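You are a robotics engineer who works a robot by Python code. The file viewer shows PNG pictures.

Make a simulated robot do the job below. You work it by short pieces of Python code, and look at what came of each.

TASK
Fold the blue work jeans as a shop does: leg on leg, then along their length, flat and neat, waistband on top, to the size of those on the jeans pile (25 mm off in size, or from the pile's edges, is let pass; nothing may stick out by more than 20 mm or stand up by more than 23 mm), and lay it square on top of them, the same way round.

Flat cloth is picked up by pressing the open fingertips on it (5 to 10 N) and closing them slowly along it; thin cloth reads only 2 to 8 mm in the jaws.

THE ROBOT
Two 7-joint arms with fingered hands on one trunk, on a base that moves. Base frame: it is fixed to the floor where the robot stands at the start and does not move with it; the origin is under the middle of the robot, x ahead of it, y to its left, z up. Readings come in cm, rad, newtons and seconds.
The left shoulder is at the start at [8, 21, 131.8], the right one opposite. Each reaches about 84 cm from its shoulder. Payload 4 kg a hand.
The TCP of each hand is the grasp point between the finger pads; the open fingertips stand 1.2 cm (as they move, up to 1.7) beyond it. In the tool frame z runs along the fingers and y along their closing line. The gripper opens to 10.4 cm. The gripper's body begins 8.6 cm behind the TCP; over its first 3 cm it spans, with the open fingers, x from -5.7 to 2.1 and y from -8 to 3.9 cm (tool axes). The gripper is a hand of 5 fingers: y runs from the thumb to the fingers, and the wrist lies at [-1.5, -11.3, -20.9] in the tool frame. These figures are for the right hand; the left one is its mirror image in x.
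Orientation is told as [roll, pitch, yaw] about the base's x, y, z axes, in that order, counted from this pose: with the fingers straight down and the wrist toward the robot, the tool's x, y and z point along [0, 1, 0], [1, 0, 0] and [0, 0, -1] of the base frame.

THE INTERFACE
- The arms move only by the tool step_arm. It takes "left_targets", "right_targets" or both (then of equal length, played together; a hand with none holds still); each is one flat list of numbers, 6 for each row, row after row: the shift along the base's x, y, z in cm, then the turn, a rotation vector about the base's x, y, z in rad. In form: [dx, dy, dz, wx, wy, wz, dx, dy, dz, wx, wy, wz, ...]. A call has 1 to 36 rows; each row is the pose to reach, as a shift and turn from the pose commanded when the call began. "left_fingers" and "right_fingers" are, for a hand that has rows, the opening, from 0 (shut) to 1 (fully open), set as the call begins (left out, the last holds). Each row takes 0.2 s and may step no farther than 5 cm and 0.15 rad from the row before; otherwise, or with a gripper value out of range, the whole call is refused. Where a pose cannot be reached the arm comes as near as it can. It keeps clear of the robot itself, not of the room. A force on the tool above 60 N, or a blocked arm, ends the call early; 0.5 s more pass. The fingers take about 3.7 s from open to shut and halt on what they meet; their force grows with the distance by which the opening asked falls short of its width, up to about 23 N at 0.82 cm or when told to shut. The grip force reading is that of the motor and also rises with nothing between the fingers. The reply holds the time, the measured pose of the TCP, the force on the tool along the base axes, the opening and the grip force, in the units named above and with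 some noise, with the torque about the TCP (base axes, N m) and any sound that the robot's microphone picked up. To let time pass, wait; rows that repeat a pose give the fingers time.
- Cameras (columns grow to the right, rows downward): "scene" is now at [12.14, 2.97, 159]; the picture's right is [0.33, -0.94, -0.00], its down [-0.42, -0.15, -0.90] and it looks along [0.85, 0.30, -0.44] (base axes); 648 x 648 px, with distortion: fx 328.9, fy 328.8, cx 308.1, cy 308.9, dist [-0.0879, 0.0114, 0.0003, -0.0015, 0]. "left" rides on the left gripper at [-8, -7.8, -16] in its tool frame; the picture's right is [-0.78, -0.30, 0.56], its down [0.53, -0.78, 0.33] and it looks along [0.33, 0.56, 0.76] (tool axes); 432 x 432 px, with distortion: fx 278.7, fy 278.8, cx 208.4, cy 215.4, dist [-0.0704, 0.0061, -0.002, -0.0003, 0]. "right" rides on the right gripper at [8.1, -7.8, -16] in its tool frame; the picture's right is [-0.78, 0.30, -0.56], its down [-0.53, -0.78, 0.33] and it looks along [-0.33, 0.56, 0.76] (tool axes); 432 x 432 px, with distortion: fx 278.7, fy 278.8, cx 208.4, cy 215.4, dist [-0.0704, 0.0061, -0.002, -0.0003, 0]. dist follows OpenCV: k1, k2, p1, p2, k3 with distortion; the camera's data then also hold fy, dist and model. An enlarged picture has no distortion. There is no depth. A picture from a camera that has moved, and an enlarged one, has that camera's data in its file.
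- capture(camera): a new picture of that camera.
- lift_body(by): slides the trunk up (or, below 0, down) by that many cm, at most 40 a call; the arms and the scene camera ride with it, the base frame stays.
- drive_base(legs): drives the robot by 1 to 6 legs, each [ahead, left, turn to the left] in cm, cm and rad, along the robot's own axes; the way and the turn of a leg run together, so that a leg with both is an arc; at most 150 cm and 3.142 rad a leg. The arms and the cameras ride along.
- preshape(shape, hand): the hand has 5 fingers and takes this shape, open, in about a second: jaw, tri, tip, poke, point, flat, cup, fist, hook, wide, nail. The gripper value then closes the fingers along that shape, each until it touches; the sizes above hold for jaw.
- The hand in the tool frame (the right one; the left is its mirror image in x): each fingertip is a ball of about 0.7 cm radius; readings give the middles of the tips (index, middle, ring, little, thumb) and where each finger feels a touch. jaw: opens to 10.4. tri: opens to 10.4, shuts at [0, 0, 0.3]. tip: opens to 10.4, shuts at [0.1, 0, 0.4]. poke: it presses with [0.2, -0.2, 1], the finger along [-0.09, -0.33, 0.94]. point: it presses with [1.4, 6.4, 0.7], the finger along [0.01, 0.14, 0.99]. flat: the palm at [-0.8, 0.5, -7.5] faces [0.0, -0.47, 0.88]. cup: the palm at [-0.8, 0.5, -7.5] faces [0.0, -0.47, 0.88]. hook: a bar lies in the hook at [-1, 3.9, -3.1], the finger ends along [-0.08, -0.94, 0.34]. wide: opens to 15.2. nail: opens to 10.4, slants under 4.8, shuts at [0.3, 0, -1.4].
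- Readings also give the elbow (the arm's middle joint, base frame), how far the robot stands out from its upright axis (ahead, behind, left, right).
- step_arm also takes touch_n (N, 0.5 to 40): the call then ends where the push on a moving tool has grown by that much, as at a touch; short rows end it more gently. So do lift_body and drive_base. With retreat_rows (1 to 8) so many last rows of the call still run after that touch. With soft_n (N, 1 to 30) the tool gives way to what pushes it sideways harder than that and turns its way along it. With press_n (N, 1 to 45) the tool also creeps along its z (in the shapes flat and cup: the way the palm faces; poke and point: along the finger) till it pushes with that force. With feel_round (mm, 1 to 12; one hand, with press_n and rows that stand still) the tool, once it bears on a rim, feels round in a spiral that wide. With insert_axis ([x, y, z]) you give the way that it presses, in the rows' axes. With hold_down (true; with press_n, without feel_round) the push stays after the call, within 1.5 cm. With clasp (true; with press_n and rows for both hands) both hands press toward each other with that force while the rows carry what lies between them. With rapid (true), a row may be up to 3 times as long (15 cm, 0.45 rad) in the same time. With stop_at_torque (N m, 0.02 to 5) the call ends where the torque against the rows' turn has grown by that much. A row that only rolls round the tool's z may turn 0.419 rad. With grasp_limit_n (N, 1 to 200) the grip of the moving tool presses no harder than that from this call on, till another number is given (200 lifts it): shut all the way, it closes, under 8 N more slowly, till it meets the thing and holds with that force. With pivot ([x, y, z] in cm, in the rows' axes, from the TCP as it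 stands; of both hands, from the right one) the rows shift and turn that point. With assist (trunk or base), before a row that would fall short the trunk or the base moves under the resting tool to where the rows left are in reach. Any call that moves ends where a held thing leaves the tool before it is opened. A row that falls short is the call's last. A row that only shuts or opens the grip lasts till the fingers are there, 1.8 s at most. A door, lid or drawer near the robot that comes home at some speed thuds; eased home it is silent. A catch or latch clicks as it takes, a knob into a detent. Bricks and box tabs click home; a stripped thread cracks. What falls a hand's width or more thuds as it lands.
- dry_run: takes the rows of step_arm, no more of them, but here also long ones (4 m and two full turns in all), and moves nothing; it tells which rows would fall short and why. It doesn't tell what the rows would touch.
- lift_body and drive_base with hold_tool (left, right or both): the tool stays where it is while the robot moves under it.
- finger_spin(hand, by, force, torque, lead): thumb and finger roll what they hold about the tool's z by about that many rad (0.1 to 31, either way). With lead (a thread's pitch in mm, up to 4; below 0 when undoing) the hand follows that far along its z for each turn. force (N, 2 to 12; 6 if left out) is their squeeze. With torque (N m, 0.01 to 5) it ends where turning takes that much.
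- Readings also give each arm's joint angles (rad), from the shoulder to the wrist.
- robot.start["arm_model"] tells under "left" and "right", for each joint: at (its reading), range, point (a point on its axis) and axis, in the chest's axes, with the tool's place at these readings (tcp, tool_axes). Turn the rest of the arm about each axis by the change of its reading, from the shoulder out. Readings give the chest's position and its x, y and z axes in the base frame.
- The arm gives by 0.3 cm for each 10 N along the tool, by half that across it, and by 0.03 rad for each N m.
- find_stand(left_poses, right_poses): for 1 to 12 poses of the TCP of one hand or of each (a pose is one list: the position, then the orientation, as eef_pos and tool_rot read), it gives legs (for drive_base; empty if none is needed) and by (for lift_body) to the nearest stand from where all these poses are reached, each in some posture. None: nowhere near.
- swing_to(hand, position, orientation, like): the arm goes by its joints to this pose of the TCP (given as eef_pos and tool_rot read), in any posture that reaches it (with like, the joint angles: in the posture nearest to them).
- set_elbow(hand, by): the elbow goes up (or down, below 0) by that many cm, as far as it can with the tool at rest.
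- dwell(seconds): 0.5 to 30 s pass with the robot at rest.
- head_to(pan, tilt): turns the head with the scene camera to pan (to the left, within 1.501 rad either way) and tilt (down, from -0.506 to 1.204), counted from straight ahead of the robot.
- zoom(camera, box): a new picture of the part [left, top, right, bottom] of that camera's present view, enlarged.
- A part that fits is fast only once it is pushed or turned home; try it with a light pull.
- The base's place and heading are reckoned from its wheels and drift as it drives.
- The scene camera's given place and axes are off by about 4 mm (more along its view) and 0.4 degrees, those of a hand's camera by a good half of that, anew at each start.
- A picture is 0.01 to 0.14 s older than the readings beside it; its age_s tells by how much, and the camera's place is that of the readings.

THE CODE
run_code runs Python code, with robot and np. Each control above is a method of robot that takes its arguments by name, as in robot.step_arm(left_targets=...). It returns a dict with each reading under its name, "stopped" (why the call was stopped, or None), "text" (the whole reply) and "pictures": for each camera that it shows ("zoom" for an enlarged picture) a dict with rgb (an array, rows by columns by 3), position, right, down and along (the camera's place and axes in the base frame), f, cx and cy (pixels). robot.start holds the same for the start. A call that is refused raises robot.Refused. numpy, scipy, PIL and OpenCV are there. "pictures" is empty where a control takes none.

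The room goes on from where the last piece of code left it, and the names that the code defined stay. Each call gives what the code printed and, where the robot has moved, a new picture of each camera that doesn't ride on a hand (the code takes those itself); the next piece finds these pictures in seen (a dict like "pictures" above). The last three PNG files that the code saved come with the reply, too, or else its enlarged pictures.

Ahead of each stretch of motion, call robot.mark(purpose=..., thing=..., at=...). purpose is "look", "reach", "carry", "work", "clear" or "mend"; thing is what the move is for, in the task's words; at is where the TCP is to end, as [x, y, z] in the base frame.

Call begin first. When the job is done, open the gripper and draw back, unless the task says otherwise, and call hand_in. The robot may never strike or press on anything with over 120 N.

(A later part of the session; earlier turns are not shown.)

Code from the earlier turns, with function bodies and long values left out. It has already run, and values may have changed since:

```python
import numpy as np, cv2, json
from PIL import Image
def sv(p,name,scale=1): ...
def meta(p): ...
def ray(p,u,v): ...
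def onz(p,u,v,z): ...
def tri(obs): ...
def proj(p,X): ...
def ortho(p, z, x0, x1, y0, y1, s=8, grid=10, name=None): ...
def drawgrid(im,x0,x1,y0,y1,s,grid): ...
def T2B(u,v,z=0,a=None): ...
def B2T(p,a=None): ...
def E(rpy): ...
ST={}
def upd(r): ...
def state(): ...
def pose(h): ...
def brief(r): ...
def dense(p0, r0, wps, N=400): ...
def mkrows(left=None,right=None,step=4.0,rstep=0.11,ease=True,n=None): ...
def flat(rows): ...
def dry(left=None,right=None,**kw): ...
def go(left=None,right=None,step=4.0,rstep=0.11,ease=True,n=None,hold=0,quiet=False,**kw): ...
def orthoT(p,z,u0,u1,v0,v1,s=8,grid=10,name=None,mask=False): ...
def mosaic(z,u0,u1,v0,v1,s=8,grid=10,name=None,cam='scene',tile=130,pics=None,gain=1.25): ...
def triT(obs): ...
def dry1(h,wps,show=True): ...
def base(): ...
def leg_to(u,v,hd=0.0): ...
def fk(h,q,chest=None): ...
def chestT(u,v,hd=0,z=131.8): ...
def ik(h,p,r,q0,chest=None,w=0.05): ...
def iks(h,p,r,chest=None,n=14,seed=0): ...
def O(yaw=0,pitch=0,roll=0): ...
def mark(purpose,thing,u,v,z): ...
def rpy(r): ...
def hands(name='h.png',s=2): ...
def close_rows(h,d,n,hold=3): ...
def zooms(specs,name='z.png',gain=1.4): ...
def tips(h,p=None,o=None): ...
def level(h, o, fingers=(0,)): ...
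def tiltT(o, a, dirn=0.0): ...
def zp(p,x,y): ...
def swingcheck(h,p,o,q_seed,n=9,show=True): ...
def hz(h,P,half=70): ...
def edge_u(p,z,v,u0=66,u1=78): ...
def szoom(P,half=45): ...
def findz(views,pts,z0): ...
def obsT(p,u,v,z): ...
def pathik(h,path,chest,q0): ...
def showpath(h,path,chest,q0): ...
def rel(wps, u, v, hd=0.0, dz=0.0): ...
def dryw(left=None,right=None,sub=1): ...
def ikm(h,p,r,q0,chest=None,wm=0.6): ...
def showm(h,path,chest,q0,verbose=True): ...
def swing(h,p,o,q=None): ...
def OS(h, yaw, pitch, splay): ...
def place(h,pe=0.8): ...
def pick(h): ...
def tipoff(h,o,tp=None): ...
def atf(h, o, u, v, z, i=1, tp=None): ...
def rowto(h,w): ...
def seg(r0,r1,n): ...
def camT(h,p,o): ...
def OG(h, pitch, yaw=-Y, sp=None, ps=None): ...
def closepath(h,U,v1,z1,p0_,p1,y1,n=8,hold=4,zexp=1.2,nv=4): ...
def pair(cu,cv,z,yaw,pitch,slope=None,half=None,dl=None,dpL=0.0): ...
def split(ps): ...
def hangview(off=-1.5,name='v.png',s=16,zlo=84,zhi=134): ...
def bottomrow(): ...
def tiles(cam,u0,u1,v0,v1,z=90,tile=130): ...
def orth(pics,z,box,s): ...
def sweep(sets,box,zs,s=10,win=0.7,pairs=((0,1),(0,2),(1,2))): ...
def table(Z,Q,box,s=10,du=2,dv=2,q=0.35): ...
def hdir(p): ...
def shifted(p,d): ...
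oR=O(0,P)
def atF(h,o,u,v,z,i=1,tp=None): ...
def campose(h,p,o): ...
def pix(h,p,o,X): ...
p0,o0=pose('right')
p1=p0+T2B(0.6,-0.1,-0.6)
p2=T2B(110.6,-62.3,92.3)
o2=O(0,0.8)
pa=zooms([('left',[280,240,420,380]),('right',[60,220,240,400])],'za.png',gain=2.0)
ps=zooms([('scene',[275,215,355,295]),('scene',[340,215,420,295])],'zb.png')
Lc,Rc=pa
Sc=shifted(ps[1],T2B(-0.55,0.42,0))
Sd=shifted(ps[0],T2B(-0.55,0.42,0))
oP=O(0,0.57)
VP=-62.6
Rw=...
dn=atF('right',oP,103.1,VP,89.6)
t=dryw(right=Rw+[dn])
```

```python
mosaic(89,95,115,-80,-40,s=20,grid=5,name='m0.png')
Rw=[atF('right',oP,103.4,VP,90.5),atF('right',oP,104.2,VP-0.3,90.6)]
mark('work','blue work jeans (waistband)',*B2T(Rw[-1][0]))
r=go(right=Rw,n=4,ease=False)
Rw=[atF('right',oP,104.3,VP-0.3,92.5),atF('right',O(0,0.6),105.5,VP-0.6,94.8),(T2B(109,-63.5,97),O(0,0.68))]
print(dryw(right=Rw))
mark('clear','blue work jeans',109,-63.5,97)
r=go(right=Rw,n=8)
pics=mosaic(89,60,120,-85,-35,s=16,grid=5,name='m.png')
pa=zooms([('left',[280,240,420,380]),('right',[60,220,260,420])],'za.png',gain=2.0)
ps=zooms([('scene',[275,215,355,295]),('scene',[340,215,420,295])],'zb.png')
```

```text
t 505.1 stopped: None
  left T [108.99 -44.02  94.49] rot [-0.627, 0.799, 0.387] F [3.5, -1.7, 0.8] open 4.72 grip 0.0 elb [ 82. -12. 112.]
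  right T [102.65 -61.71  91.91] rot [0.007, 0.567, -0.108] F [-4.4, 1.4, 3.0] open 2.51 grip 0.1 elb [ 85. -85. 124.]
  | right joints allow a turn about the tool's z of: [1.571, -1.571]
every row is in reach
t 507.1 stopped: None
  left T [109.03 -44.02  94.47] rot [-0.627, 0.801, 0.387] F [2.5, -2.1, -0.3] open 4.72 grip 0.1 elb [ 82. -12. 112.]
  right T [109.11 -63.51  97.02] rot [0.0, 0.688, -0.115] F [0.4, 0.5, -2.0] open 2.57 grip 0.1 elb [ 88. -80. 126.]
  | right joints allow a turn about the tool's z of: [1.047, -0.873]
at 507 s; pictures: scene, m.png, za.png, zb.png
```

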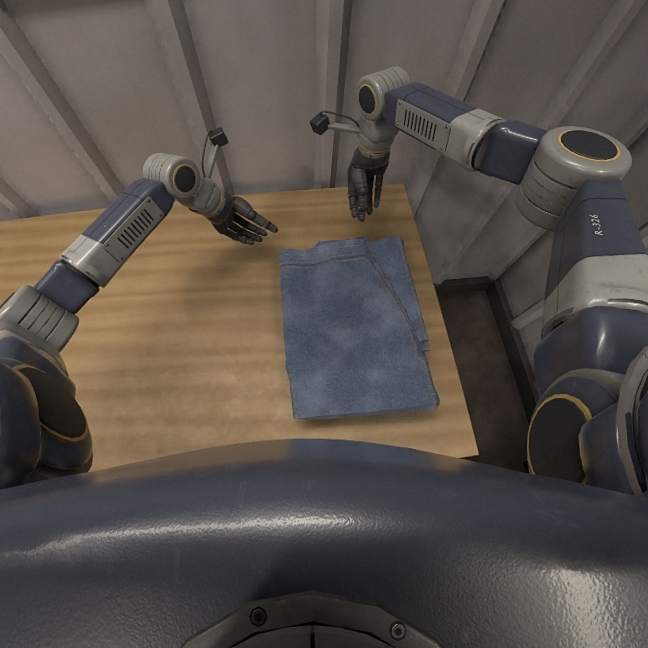

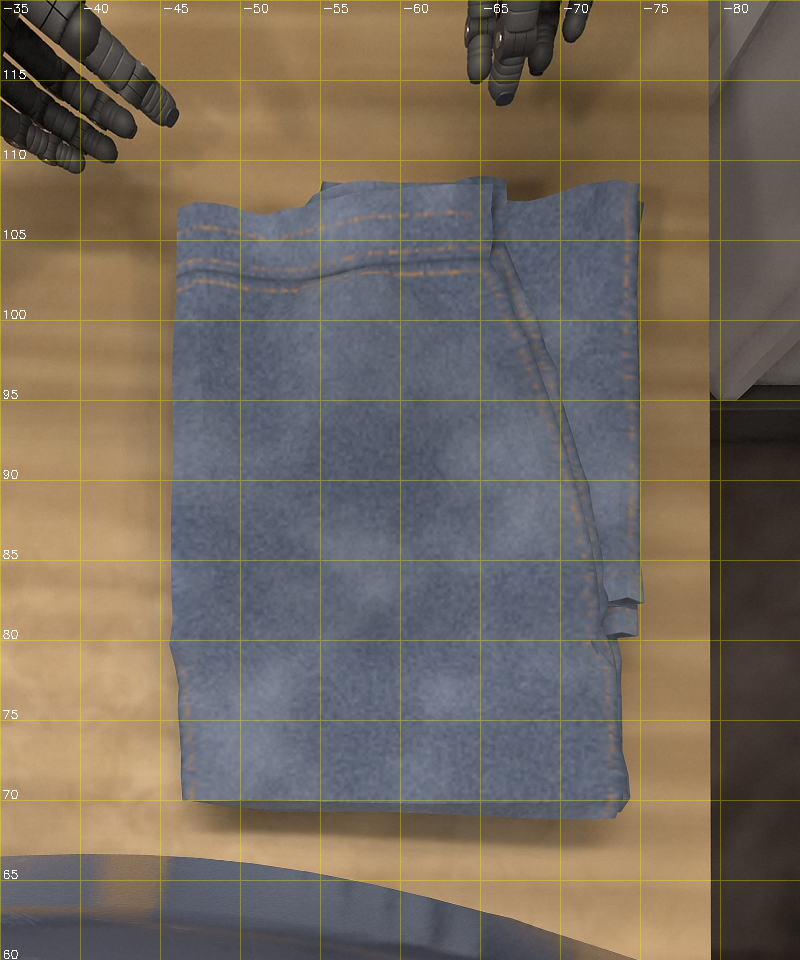

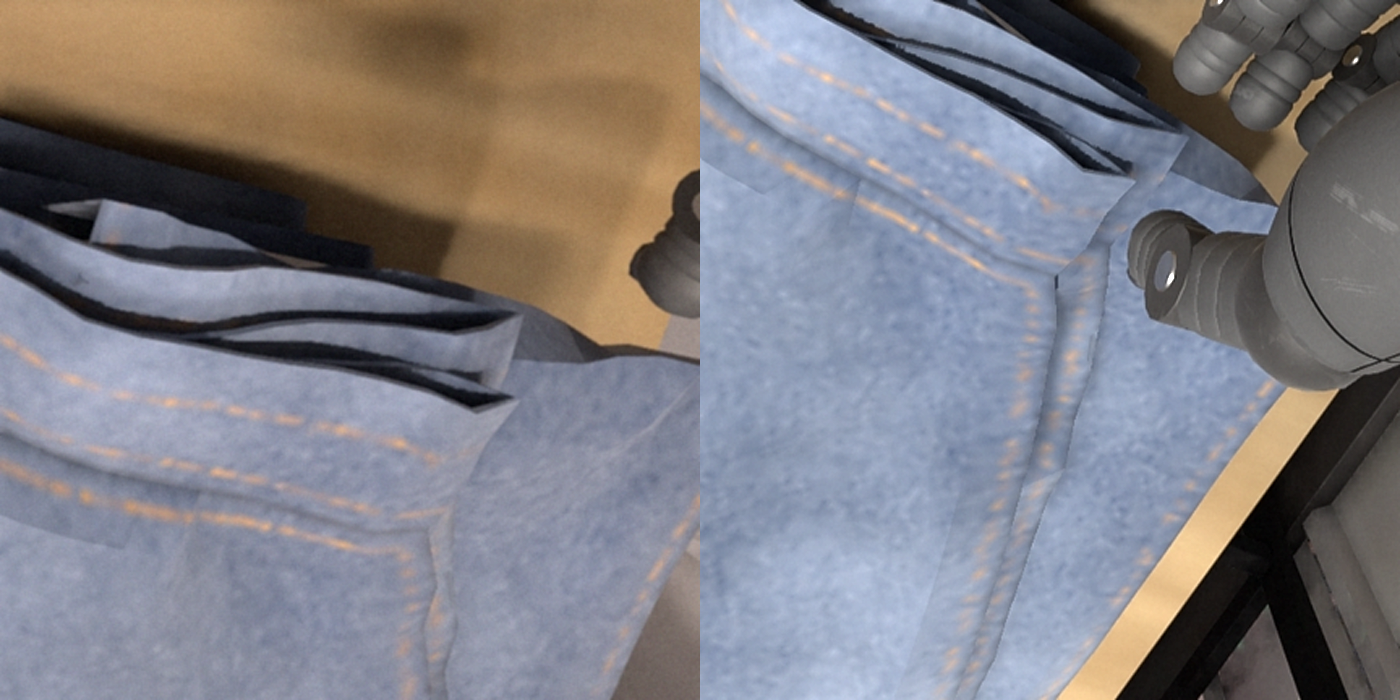

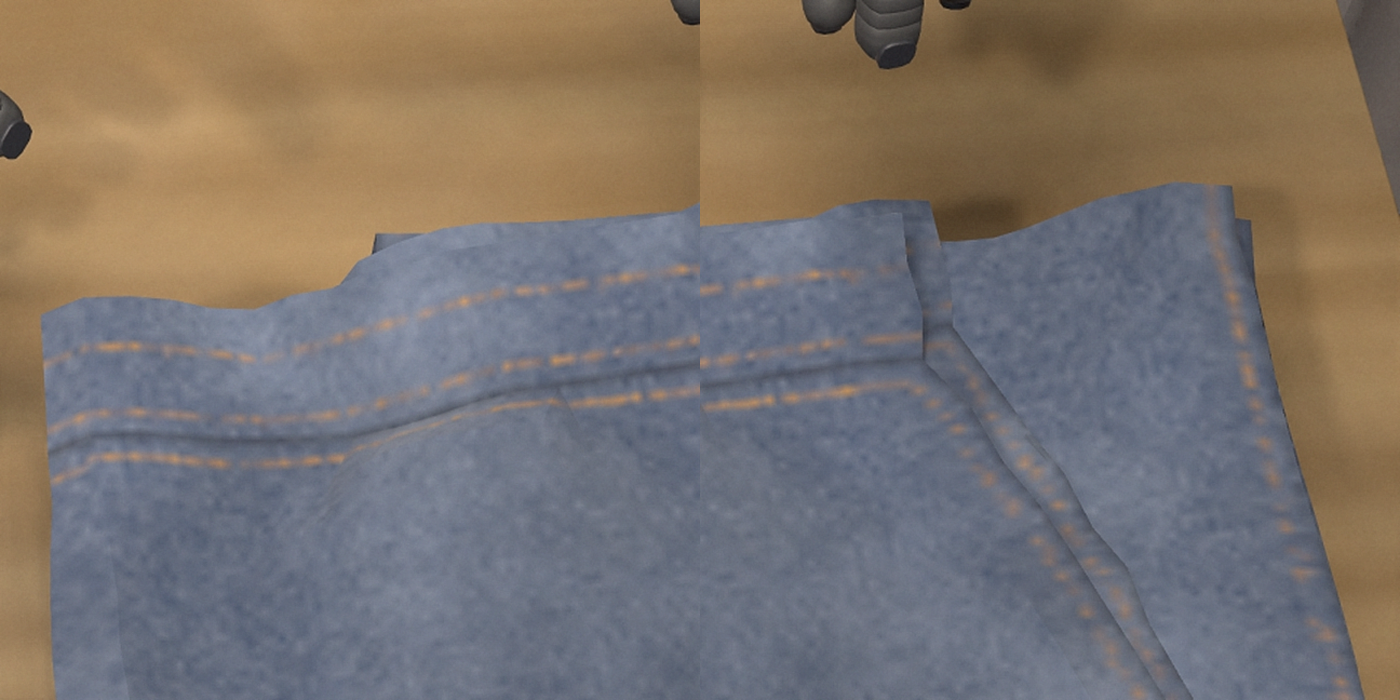

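```python
Lc,Rc=pa;Sc=shifted(ps[1],T2B(-0.55,0.42,0));Sd=shifted(ps[0],T2B(-0.55,0.42,0))
for k,v in {'top corner':[zp(Sc,202,213),zp(Lc,515,399),zp(Rc,435,180)],'top corner LR':[zp(Lc,515,399),zp(Rc,435,180)],'top corner SL':[zp(Sc,202,213),zp(Lc,515,399)],'top kink':[zp(Lc,476,412),zp(Rc,385,170)],'low corner':[zp(Sc,230,202),zp(Lc,522,313),zp(Rc,486,133)],'seam':[zp(Sc,223,359),zp(Rc,357,276)],'knee tip':[zp(Lc,104,200),zp(Sd,375,234)]}.items(): print(k,triT(v))
box=(78,110,-78,-44)
sets=[[shifted(p,T2B(-0.55,0.42,0)) for p in tiles('scene',*box,tile=110)],tiles('left',*box,tile=150),tiles('right',*box,tile=150)]
Z,Q=sweep(sets,box,np.arange(87.5,93.6,0.1),win=0.8)
table(Z,Q,box,q=0.3)
Image.fromarray(np.hstack([np.clip(orth(s_,90.3,box,16)[0]*1.5,0,255).astype(np.uint8) for s_ in sets])).save('o.png')
```

```text
top corner (array([106.11, -64.77,  91.59]), [0.06, 0.02, 0.08])
top corner LR (array([106.07, -64.91,  91.46]), [0.01, 0.01])
top corner SL (array([106.12, -64.71,  91.6 ]), [0.01, 0.01])
top kink (array([105.81, -63.37,  91.97]), [0.0, 0.0])
low corner (array([107.57, -65.98,  90.01]), [0.06, 0.07, 0.04])
seam (array([102.26, -64.89,  90.61]), [0.12, 0.12])
knee tip (array([107.86, -54.78,  89.44]), [0.11, 0.11])
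  u\v   -46   -48   -50   -52   -54   -56   -58   -60   -62   -64   -66   -68   -70   -72   -74   -76
  108     .     .     .  88.0  89.4  89.6  89.6  90.5  89.5  90.4  90.1     .     .     .     .     .
  106  87.6  89.0  91.1  91.9  93.5  89.4  91.4  93.5  91.7  91.8  90.0  89.8  89.8  90.4     .     .
  104     .     .  89.1  87.6  93.5  90.8  89.4  91.6  88.2  91.3     .  93.5     .     .     .     .
  102     .     .     .  88.7  90.2  90.1  90.3  90.4  90.6  90.7     .     .     .  89.6     .     .
  100     .     .     .  88.7     .     .  90.7  90.2  90.1     .     .  88.2  89.1     .  89.5     .
   98     .     .     .     .     .     .     .  90.3  90.2     .     .     .  89.1  89.1  89.2     .
   96     .  90.1     .     .     .     .     .     .     .     .     .  88.2     .     .     .     .
   94     .     .     .     .  93.5     .     .     .     .     .     .     .     .     .     .     .
   92  89.7     .     .     .     .     .     .     .     .     .     .     .  87.8  87.6     .     .
   90     .     .     .     .     .  89.9     .     .     .  90.0     .     .  87.6  87.6     .     .
   88     .     .     .     .     .     .     .     .     .     .     .     .     .  91.5     .     .
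   86     .     .     .     .     .     .     .     .     .     .  91.1     .     .     .     .     .
   84     .     .     .     .     .     .  87.6     .     .  90.0     .     .     .     .     .     .
   82     .     .     .     .     .     .     .     .     .     .     .     .     .     .     .     .
   80     .     .     .     .     .     .     .     .     .     .     .     .     .     .     .     .
at 507 s; pictures: o.png
```

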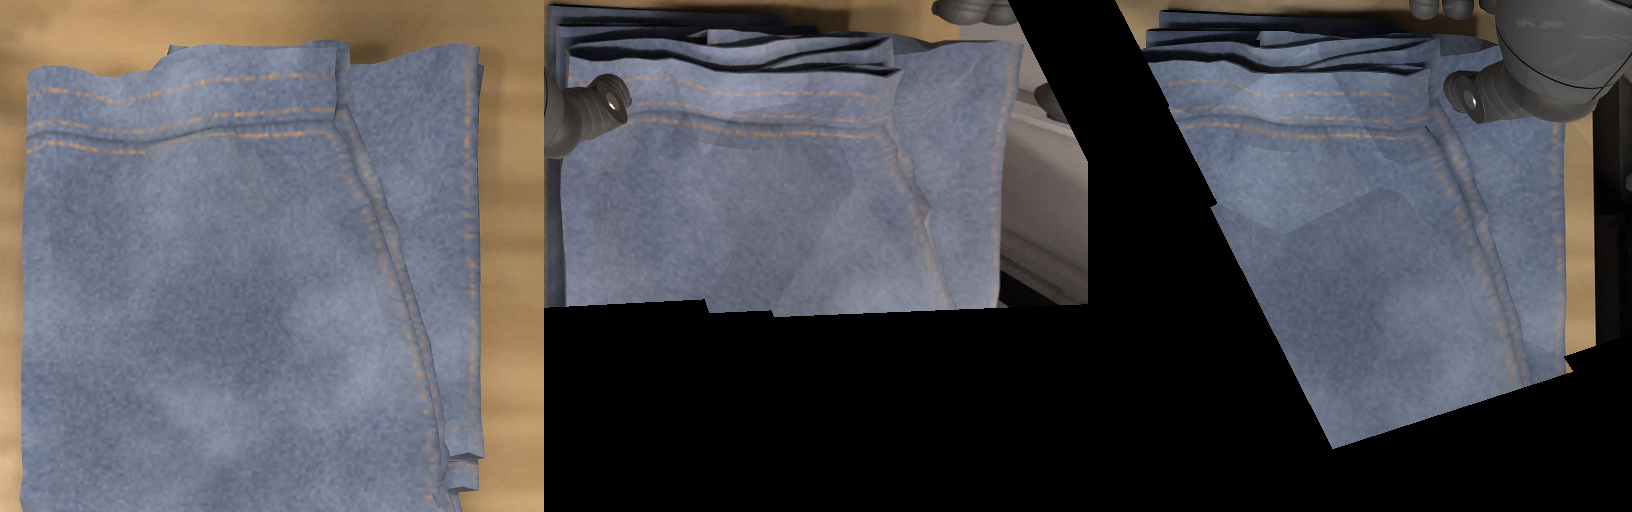

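```python
tg=[(70,-46,89),(70,-74,89),(82,-75,89),(82,-46,89),(90,-60,90),(106,-63,92)]
for pos,yaw,pt,sp in [((88,-36,102),0.4,0.7,0.5),((86,-38,103),0.2,0.65,0.6),((84,-36,102),0.3,0.6,0.6)]:
    o=OS('left',yaw,pt,sp);p=T2B(*pos);print('L',pos,camT('left',p,o).round(0),[pix('left',p,o,X).tolist() for X in tg],dryw(left=[(p,o)]))
for pos,yaw,pt,sp in [((86,-74,104),0,0.68,0.4),((84,-72,104),-0.1,0.6,0.45),((84,-76,103),-0.2,0.6,0.55)]:
    o=OS('right',yaw,pt,sp);p=T2B(*pos);print('R',pos,camT('right',p,o).round(0),[pix('right',p,o,X).tolist() for X in tg],dryw(right=[(p,o)]))
```

```text
L (88, -36, 102) [ 93. -33. 121.] [[268.0, 386.0], [471.0, 390.0], [492.0, 303.0], [278.0, 291.0], [401.0, 236.0], [460.0, 98.0]] every row is in reach
L (86, -38, 103) [ 90. -35. 122.] [[263.0, 367.0], [455.0, 338.0], [457.0, 252.0], [258.0, 270.0], [363.0, 200.0], [391.0, 66.0]] every row is in reach
L (84, -36, 102) [ 87. -33. 121.] [[274.0, 370.0], [477.0, 363.0], [482.0, 272.0], [277.0, 268.0], [389.0, 207.0], [424.0, 77.0]] every row is in reach
R (86, -74, 104) [ 91. -73. 123.] [[-46.0, 269.0], [162.0, 348.0], [204.0, 265.0], [-17.0, 180.0], [109.0, 159.0], [179.0, 23.0]] every row is in reach
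R (84, -72, 104) [ 88. -72. 123.] [[-20.0, 301.0], [197.0, 358.0], [229.0, 264.0], [4.0, 208.0], [124.0, 171.0], [178.0, 37.0]] every row is in reach
R (84, -76, 103) [ 87. -78. 122.] [[-23.0, 332.0], [191.0, 363.0], [208.0, 263.0], [-13.0, 240.0], [91.0, 186.0], [121.0, 47.0]] every row is in reach
at 507 s; pictures: scene
```

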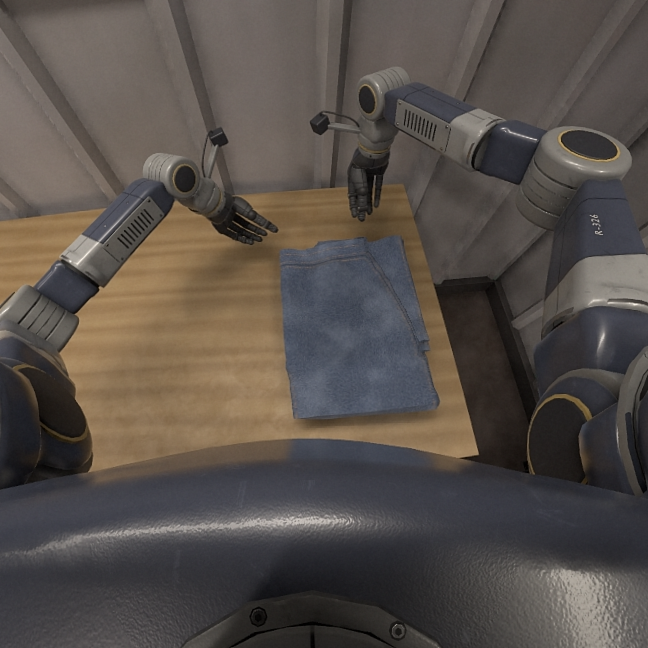

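```python
oL=OS('left',0.25,0.62,0.65);pL=T2B(84,-35,103)
oRr=OS('right',-0.2,0.62,0.7);pR=T2B(84,-81,104)
print(camT('right',pR,oRr).round(0),[pix('right',pR,oRr,X).tolist() for X in tg])
Lw=[(T2B(100,-39,100),OS('left',0.4,0.73,0.63)),(pL,oL)]
Rw=[(T2B(101,-71,102),OS('right',-0.07,0.66,0.25)),(pR,oRr)]
t=dryw(Lw,Rw);print(t)
if 'every row' in t:
    mark('clear','blue work jeans',84,-81,104)
    r=go(left=Lw,right=Rw,step=3.5,rstep=0.1,left_fingers=0.6,right_fingers=0.6)
    L,R=hands()
    pics=mosaic(89,60,120,-85,-35,s=16,grid=5,name='m.png')
```

```text
[ 87. -86. 123.] [[-2.0, 337.0], [178.0, 359.0], [186.0, 262.0], [1.0, 256.0], [79.0, 200.0], [92.0, 75.0]]
every row is in reach
t 510.0 stopped: None
  left T [ 83.98 -35.08 103.02] rot [-0.649, 0.62, 0.14] F [1.8, -0.2, 0.5] open 6.24 grip 0.1 elb [ 58.  -4. 113.]
  right T [ 84.05 -81.12 103.95] rot [0.695, 0.614, -0.311] F [-3.3, -0.8, 0.9] open 6.21 grip 0.0 elb [ 50. -96. 122.]
  | left joints allow a turn about the tool's z of: [0.0, -2.618]
  | right joints allow a turn about the tool's z of: [2.618, -2.094]
at 510 s; pictures: scene, h.png, m.png
```

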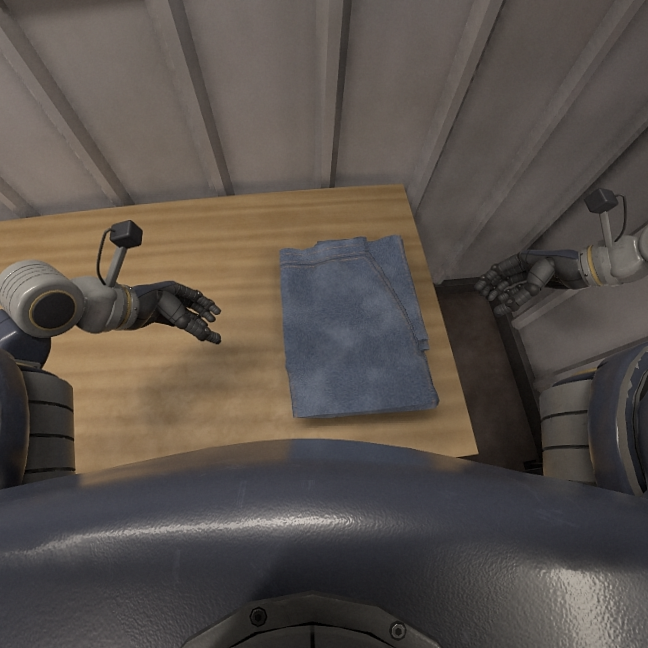

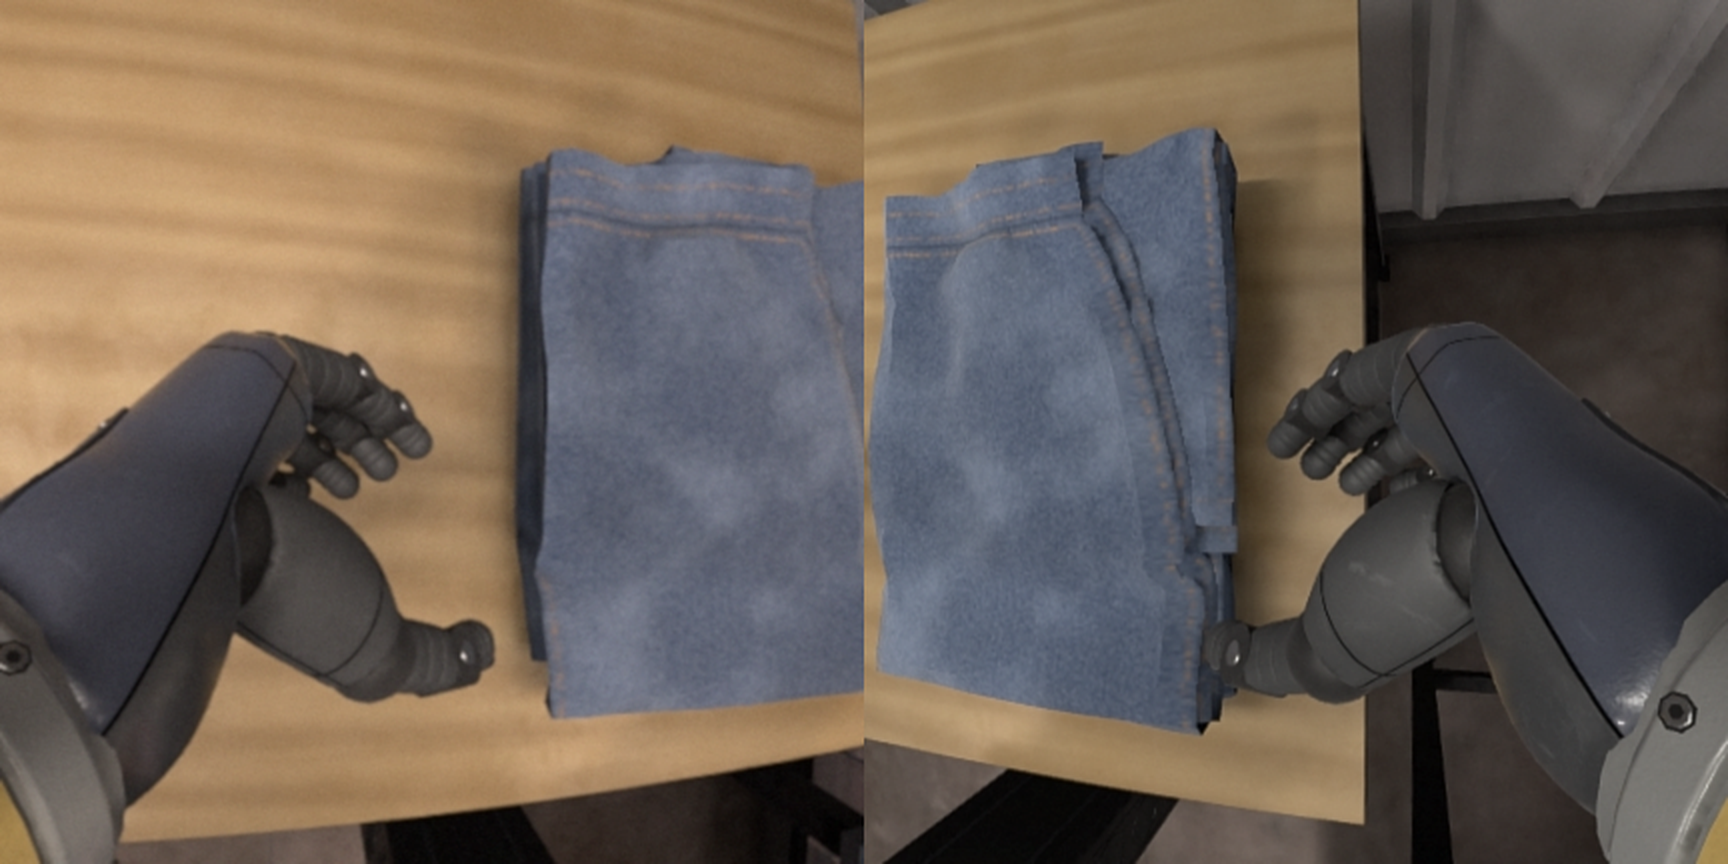

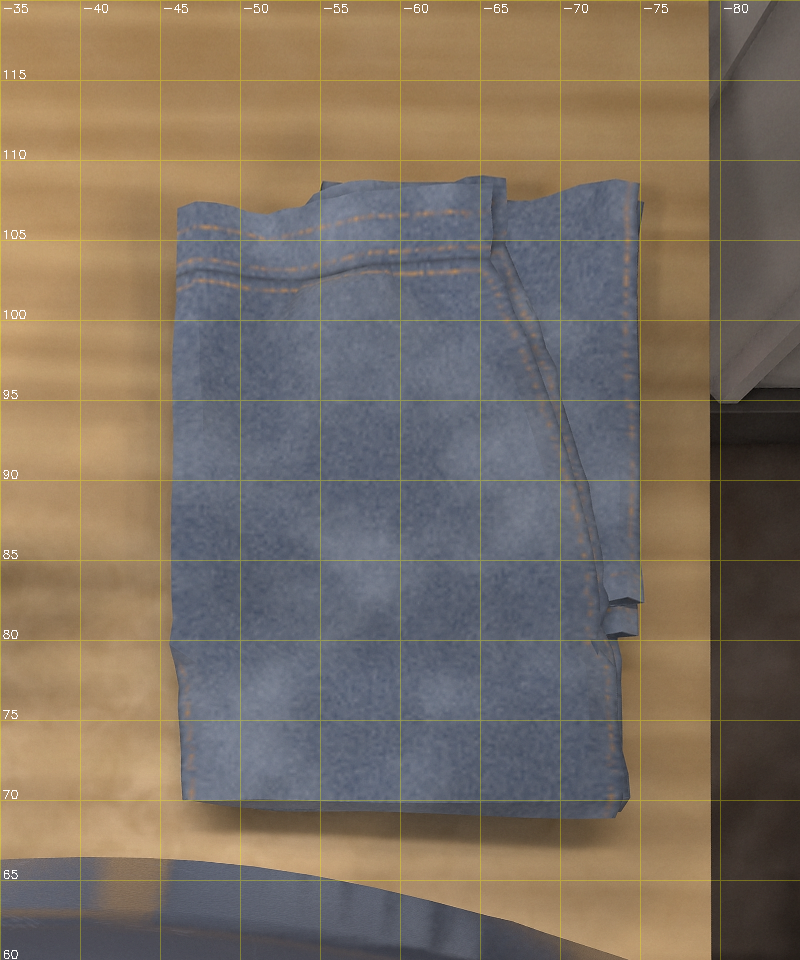

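```python
box=(67,110,-77,-44)
SL=tiles('left',*box,tile=110);SR=tiles('right',*box,tile=110);SS=tiles('scene',*box,tile=110)
zs=np.arange(87.8,93.3,0.1)
def feats(ps,z,s=10):
    G=lambda x,k:cv2.GaussianBlur(x,(0,0),k)
    im,m=orth(ps,z,box,s);g=np.log(im.mean(2)+5);blue=(im[...,2]>im[...,0]*1.05)
    f=np.clip(G(g,1.2)-G(g,5),-0.04,0.04);m=cv2.erode((m&(G(blue.astype(np.float32),2)>0.5)).astype(np.uint8),np.ones((5,5)))>0
    return f*m,m
FL=[feats(SL,z) for z in zs];FR=[feats(SR,z) for z in zs];FS=[feats(SS,z) for z in zs]
def vol(Fa,Fb,du,dv,w=10):
    G=lambda x:cv2.GaussianBlur(x,(0,0),w);C=[]
    for (a,ma),(b,mb) in zip(Fa,Fb):
        b=np.roll(b,(du,dv),(0,1));m=(ma&np.roll(mb,(du,dv),(0,1))).astype(np.float32);a=a*m;b=b*m
        C.append(G(a*b)/np.sqrt(G(a*a)*G(b*b)+1e-12)*np.minimum(1,G(m)*1.6))
    return np.array(C)
sc={du:vol(FL,FR,du,0).max(0)[60:380,40:250].mean() for du in range(-4,5)};print({k:round(float(v),3) for k,v in sc.items()})
duR=max(sc,key=sc.get);C1=vol(FL,FR,duR,0);Z1=C1.argmax(0)
# scene offset against the left camera at the found heights
best=(-1,)
for du in range(-2,9):
    for dv in range(-8,3):
        c=vol(FL[14:30],FS[14:30],du,dv,w=12);idx=np.clip(Z1-14,0,15);v=np.take_along_axis(c,idx[None],0)[0][100:360,110:230].mean()
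        if v>best[0]: best=(v,du,dv)
print(best)
C=(C1+vol(FL,FS,best[1],best[2])+np.roll(vol(FR,FS,best[1]-duR,best[2]),duR,1))/3
Z=zs[C.argmax(0)];Q=C.max(0);table(Z,Q,box,q=0.15)
pa=zooms([('left',[245,290,325,370]),('right',[125,295,205,375])],'za.png',gain=2.0)
pb=zooms([('left',[245,55,345,155]),('left',[325,50,425,150])],'zb.png',gain=2.0)
pc=zooms([('right',[90,50,200,160]),('right',[0,60,100,160])],'zc.png',gain=2.0)
```

```text
{-4: 0.35, -3: 0.452, -2: 0.536, -1: 0.558, 0: 0.507, 1: 0.415, 2: 0.332, 3: 0.277, 4: 0.246}
(np.float32(0.7236203), 2, -4)
  u\v   -46   -48   -50   -52   -54   -56   -58   -60   -62   -64   -66   -68   -70   -72   -74
  108     .     .     .     .     .     .     .     .     .  89.4  89.3     .     .     .     .
  106     .  90.1  89.5  89.5  91.4  91.5  91.5  91.6  91.8  91.6  89.5  90.3  90.5  90.5     .
  104     .  90.1  89.4  89.4  89.5  90.8  91.1  91.1  91.3  91.2  91.1  90.1  89.9  90.1     .
  102  89.6  89.6  89.2  89.1  90.0  90.5  90.8  90.6  91.1  90.6  88.4  89.6  89.5  89.8     .
  100  89.6  89.6  88.9  88.8  90.0  90.7  90.8  90.4  90.3  90.5  90.2  89.4  89.3  89.7  87.8
   98  89.4  88.9  88.6  88.9  90.0  90.3  90.6  90.5  90.3  90.3  90.2  89.3  89.3  89.5     .
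   96  89.4  89.4  88.6  88.7  89.8  90.1  90.3  90.4  90.3  90.2  90.4  90.1  89.4  89.3     .
   94  89.5  89.5  88.7  88.8  89.2  90.1  90.2  90.3  90.2  90.2  90.4  90.1  89.3  89.2     .
   92  89.6  89.5  88.9  89.0  89.3  90.0  90.2  90.2  90.1  90.1  90.3  90.0  89.3  89.2  89.3
   90  89.7  89.6  89.1  89.1  89.5  90.0  90.2  90.2  90.1  90.1  90.2  92.0     .  89.1  89.3
   88  89.7  89.7  89.3  89.3  89.5  89.9  90.2  90.2  90.1  90.1  90.2  90.3  90.2  89.0     .
   86  89.7  89.6  89.5  89.3  89.3  89.7  90.1  90.2  90.1  90.1  90.2  90.3  89.7     .     .
   84  89.6  89.6  89.5  89.3  89.3  89.7  90.1  90.2  90.2  90.2  90.2  90.2  89.6  89.6  89.2
   82  89.5  89.6  89.4  89.3  89.3  89.7  90.1  90.2  90.2  90.2  90.1  90.1     .  89.4     .
   80  87.8  89.5  89.4  89.3  89.3  89.5  89.9  89.9  89.8  89.8  89.7  89.8  89.3  89.2     .
   78  87.8  89.5  89.4  89.3  89.3  89.4  89.6  89.6  89.7  89.6  89.6  89.6  89.6  89.0     .
   76  87.8  89.6  89.6  89.4  89.5  89.5  89.6  89.7  89.7  89.7  89.7  89.7  89.7  88.8     .
   74     .  89.8  89.8  89.9  89.9  89.9  90.1  90.1  90.0  90.1  90.0  89.9  90.4     .     .
   72     .  90.0  90.3  90.4  90.5  90.5  90.5  90.5  90.5  90.5  90.4  90.5  90.6  89.7     .
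   70     .     .     .  90.5  90.5  90.5  90.6     .     .  89.1  89.1  90.5  90.5  89.7     .
at 510 s; pictures: za.png, zb.png, zc.png
```

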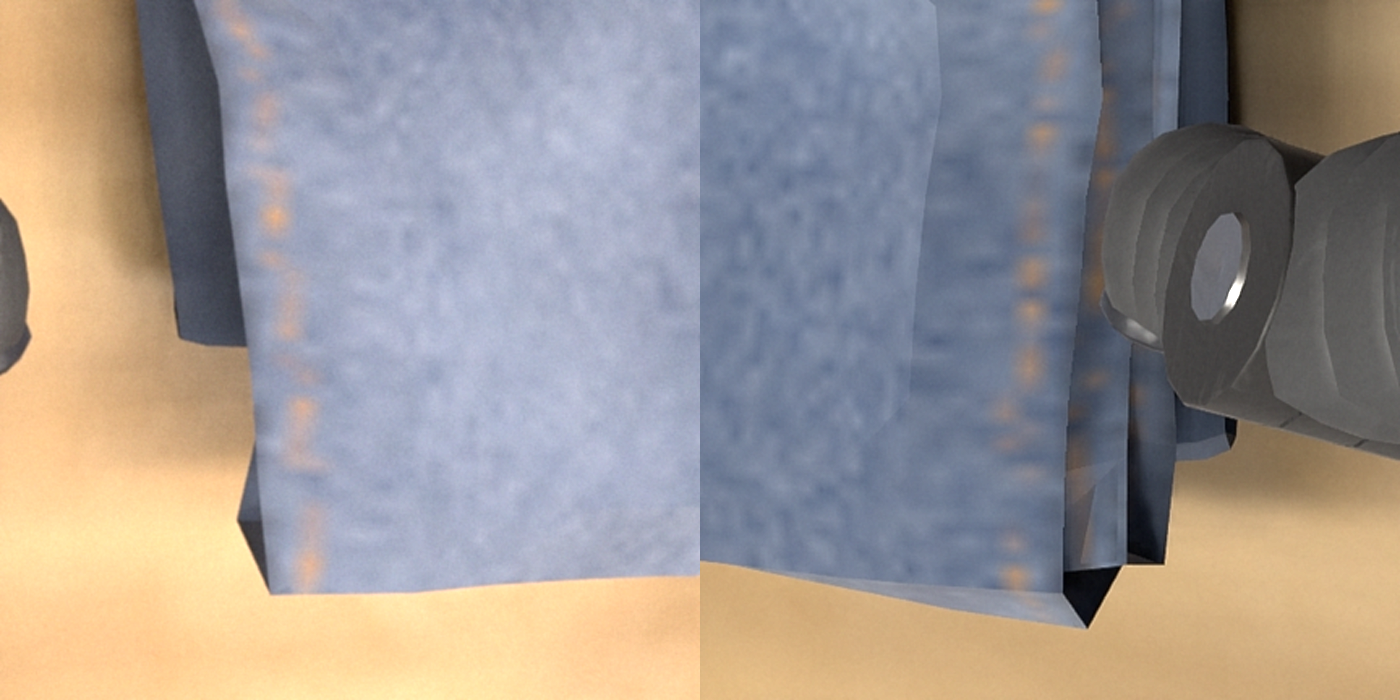

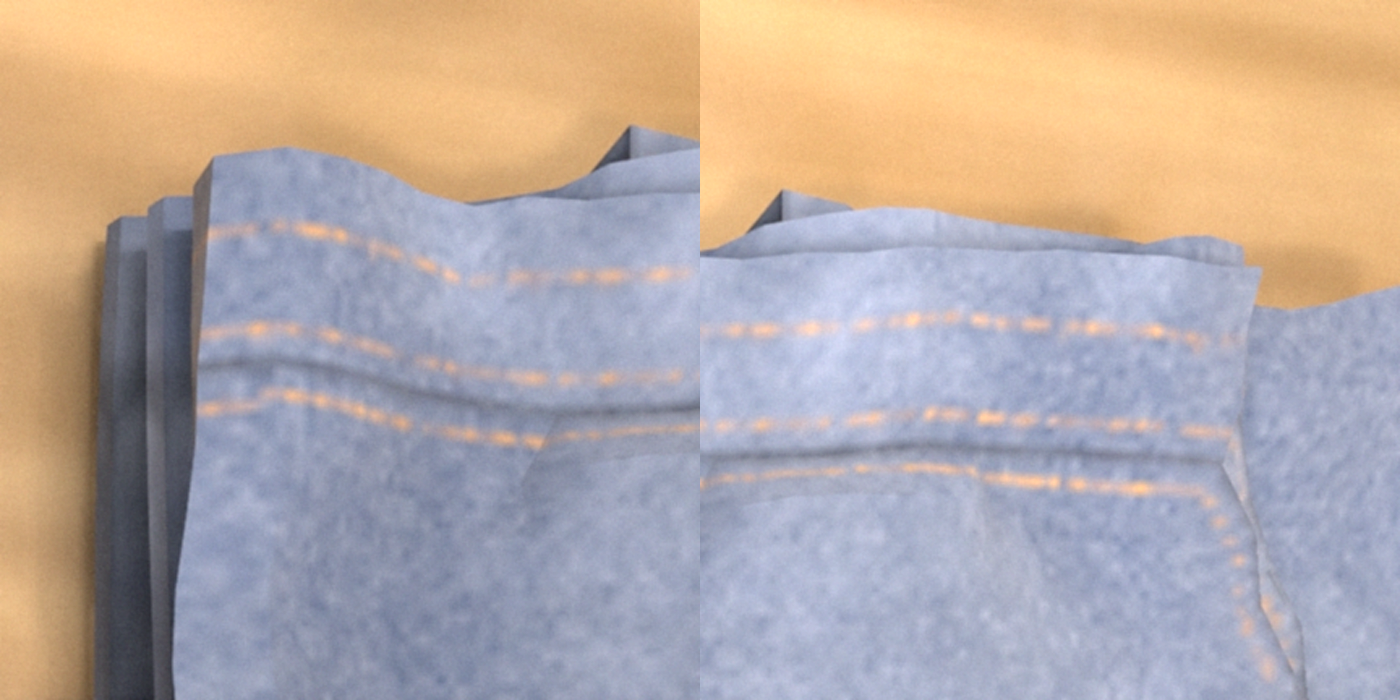

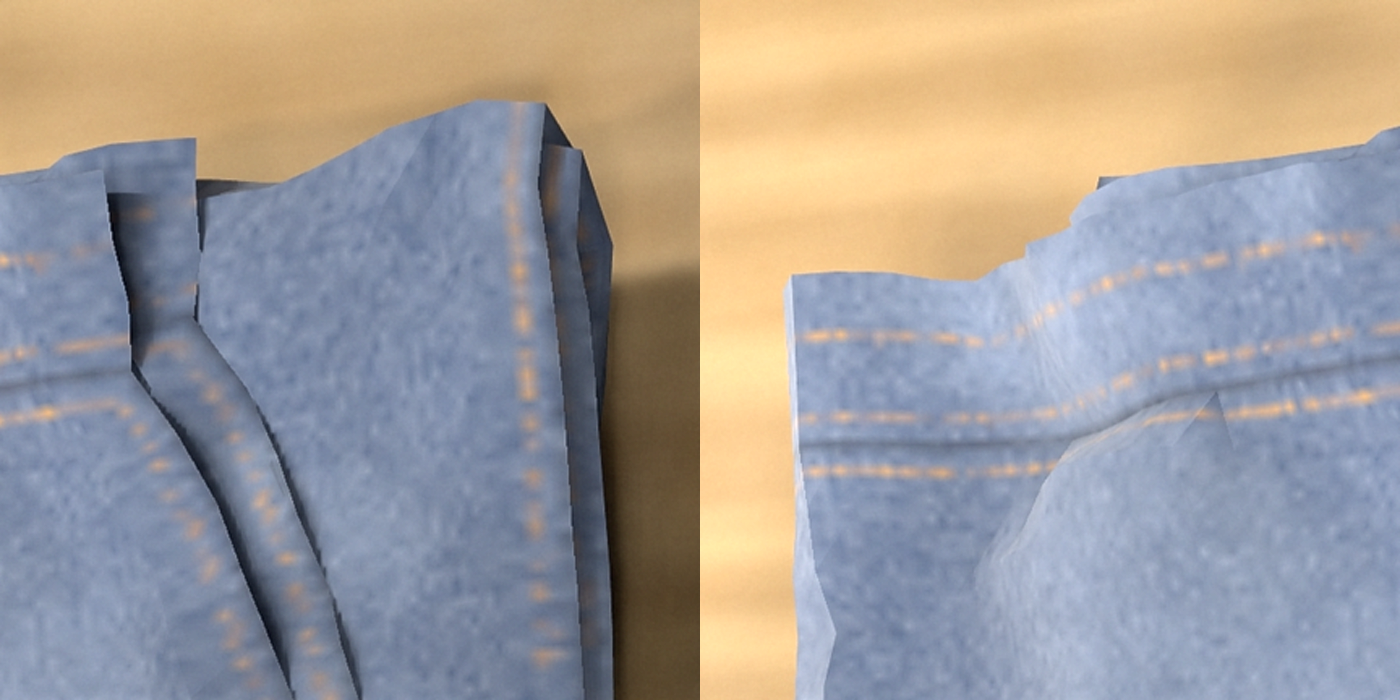

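```python
m=(Q>0.25)&(Z>88.2);print('top z: median %.2f mean %.2f p75 %.2f p90 %.2f p99 %.2f'%(np.median(Z[m]),Z[m].mean(),*np.percentile(Z[m],[75,90,99])),'area',m.sum()/100)
sn=zooms([('scene',[375,365,450,440]),('scene',[270,365,345,440])],'za.png',gain=1.7)
sh=T2B(-0.2,0.4,0);Sa,Sb=[shifted(p,sh) for p in sn]
La,Ra=pa
for k,v in {'top corner':[zp(pb[1],562,268),zp(pc[0],104,171)],'low corner':[zp(pb[1],542,245),zp(pc[0],196,139)],'knee tip':[zp(pb[1],83,190),zp(pc[1],400,177)],'wb left':[zp(pb[0],213,157),zp(pc[1],85,287)]}.items(): print(k,triT(v))
for nm,(p,x,y),zz in [('pile near-left',zp(La,178,338),(82.3,83,84)),('mine near-left low',zp(La,237,519),(87.6,88.2)),('mine near-left top',zp(La,272,595),(89.7,90.3)),('pile near-right',zp(Ra,533,447),(82.5,83.5,85.5)),('mine near-right nose',zp(Ra,388,628),(89,89.6)),('mine near-right low',zp(Ra,465,565),(87.6,88.2))]:
    print(nm,[B2T(onz(p,x,y,z)).round(2).tolist() for z in zz])
```

```text
top z: median 89.90 mean 89.89 p75 90.20 p90 90.50 p99 91.70 area 906.74
top corner (array([106.24, -64.58,  91.81]), [0.05, 0.05])
low corner (array([107.68, -65.77,  90.27]), [0.04, 0.04])
knee tip (array([107.91, -54.69,  89.62]), [0.06, 0.06])
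wb left (array([106.21, -45.76,  89.61]), [0.08, 0.08])
pile near-left [[70.93, -47.8, 82.3], [71.21, -47.5, 83.0], [71.62, -47.08, 84.0]]
mine near-left low [[70.17, -46.57, 87.6], [70.46, -46.3, 88.2]]
mine near-left top [[70.03, -46.19, 89.7], [70.35, -45.9, 90.3]]
pile near-right [[68.48, -73.26, 82.5], [68.94, -73.57, 83.5], [69.85, -74.2, 85.5]]
mine near-right nose [[68.49, -73.03, 89.0], [68.81, -73.26, 89.6]]
mine near-right low [[68.86, -73.77, 87.6], [69.17, -73.98, 88.2]]
at 510 s; pictures: za.png
```

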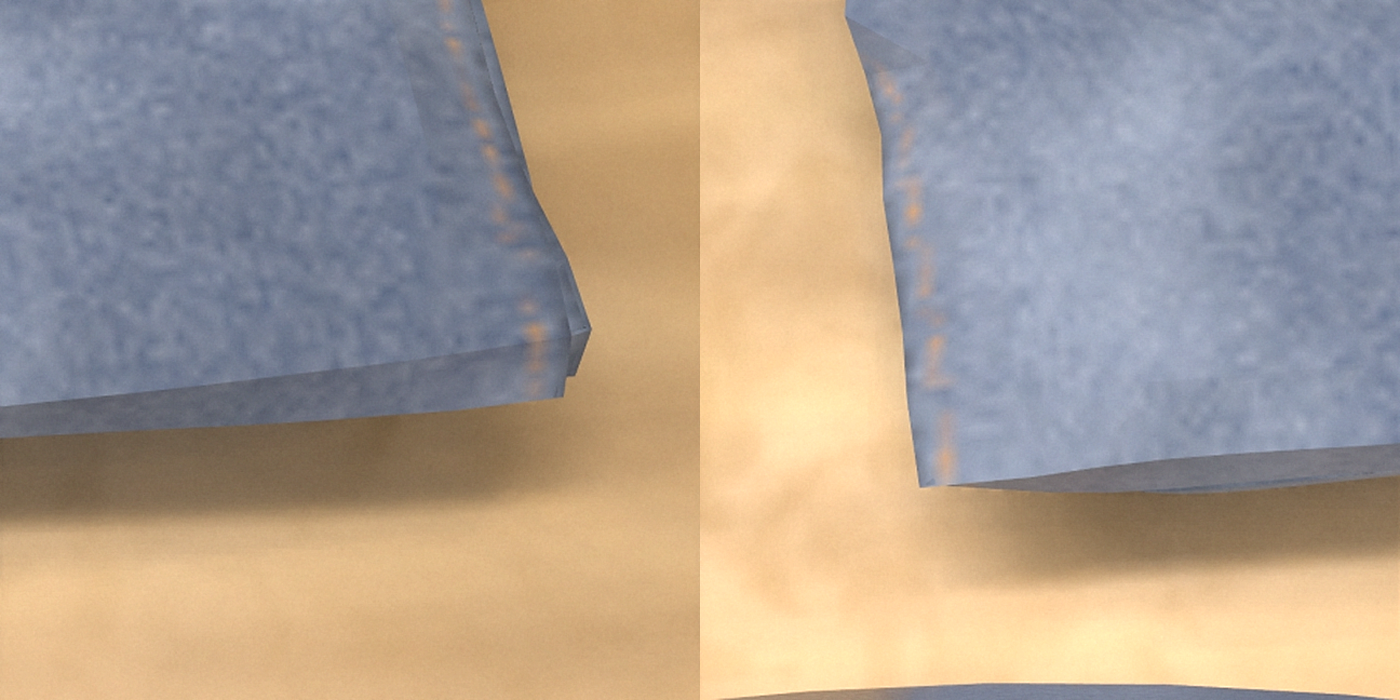

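```python
box0=box;box=(101,109,-68,-52);s=30
def feats2(ps,z):
    G=lambda x,k:cv2.GaussianBlur(x,(0,0),k)
    im,m=orth(ps,z,box,s);g=np.log(im[...,0]+5);return G(g,2.5)-G(g,12)
TL=tiles('left',*box,z=91,tile=75);TR=tiles('right',*box,z=91,tile=75)
zz=np.arange(90,93,0.05);G=lambda x:cv2.GaussianBlur(x,(0,0),sigmaX=14,sigmaY=9);CC=[]
for z in zz:
    a=np.clip(feats2(TL,z),-.05,.05);b=np.roll(np.clip(feats2(TR,z),-.05,.05),-4,0);CC.append(G(a*b)/np.sqrt(G(a*a)*G(b*b)))
CC=np.array(CC)
for u in (105.4,105,104.4,103.5,102.6):
    print(u,' '.join('%5.2f'%zz[CC[:,int((109-u)*s),int((-52-v)*s)].argmax()] for v in np.arange(-55,-64.6,-1)))
box=box0
ph=zooms([('right',[135,225,215,305]),('scene',[390,310,450,370])],'za.png',gain=2.0)
ph2=zooms([('right',[135,140,225,230]),('right',[130,270,210,350])],'zb.png',gain=2.0)
```

```text
105.4 92.95 91.60 91.85 92.75 92.65 92.70 92.95 92.95 92.45 92.20
105 92.40 92.10 91.95 92.85 92.15 92.05 90.10 90.15 90.90 91.50
104.4 91.15 91.70 91.75 92.75 92.85 92.85 90.40 90.40 90.75 91.40
103.5 90.60 90.65 91.80 92.85 92.95 92.95 92.85 91.30 90.05 90.00
102.6 90.70 90.90 91.30 91.85 90.10 90.65 90.40 90.85 90.85 91.10
at 510 s; pictures: za.png, zb.png
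```

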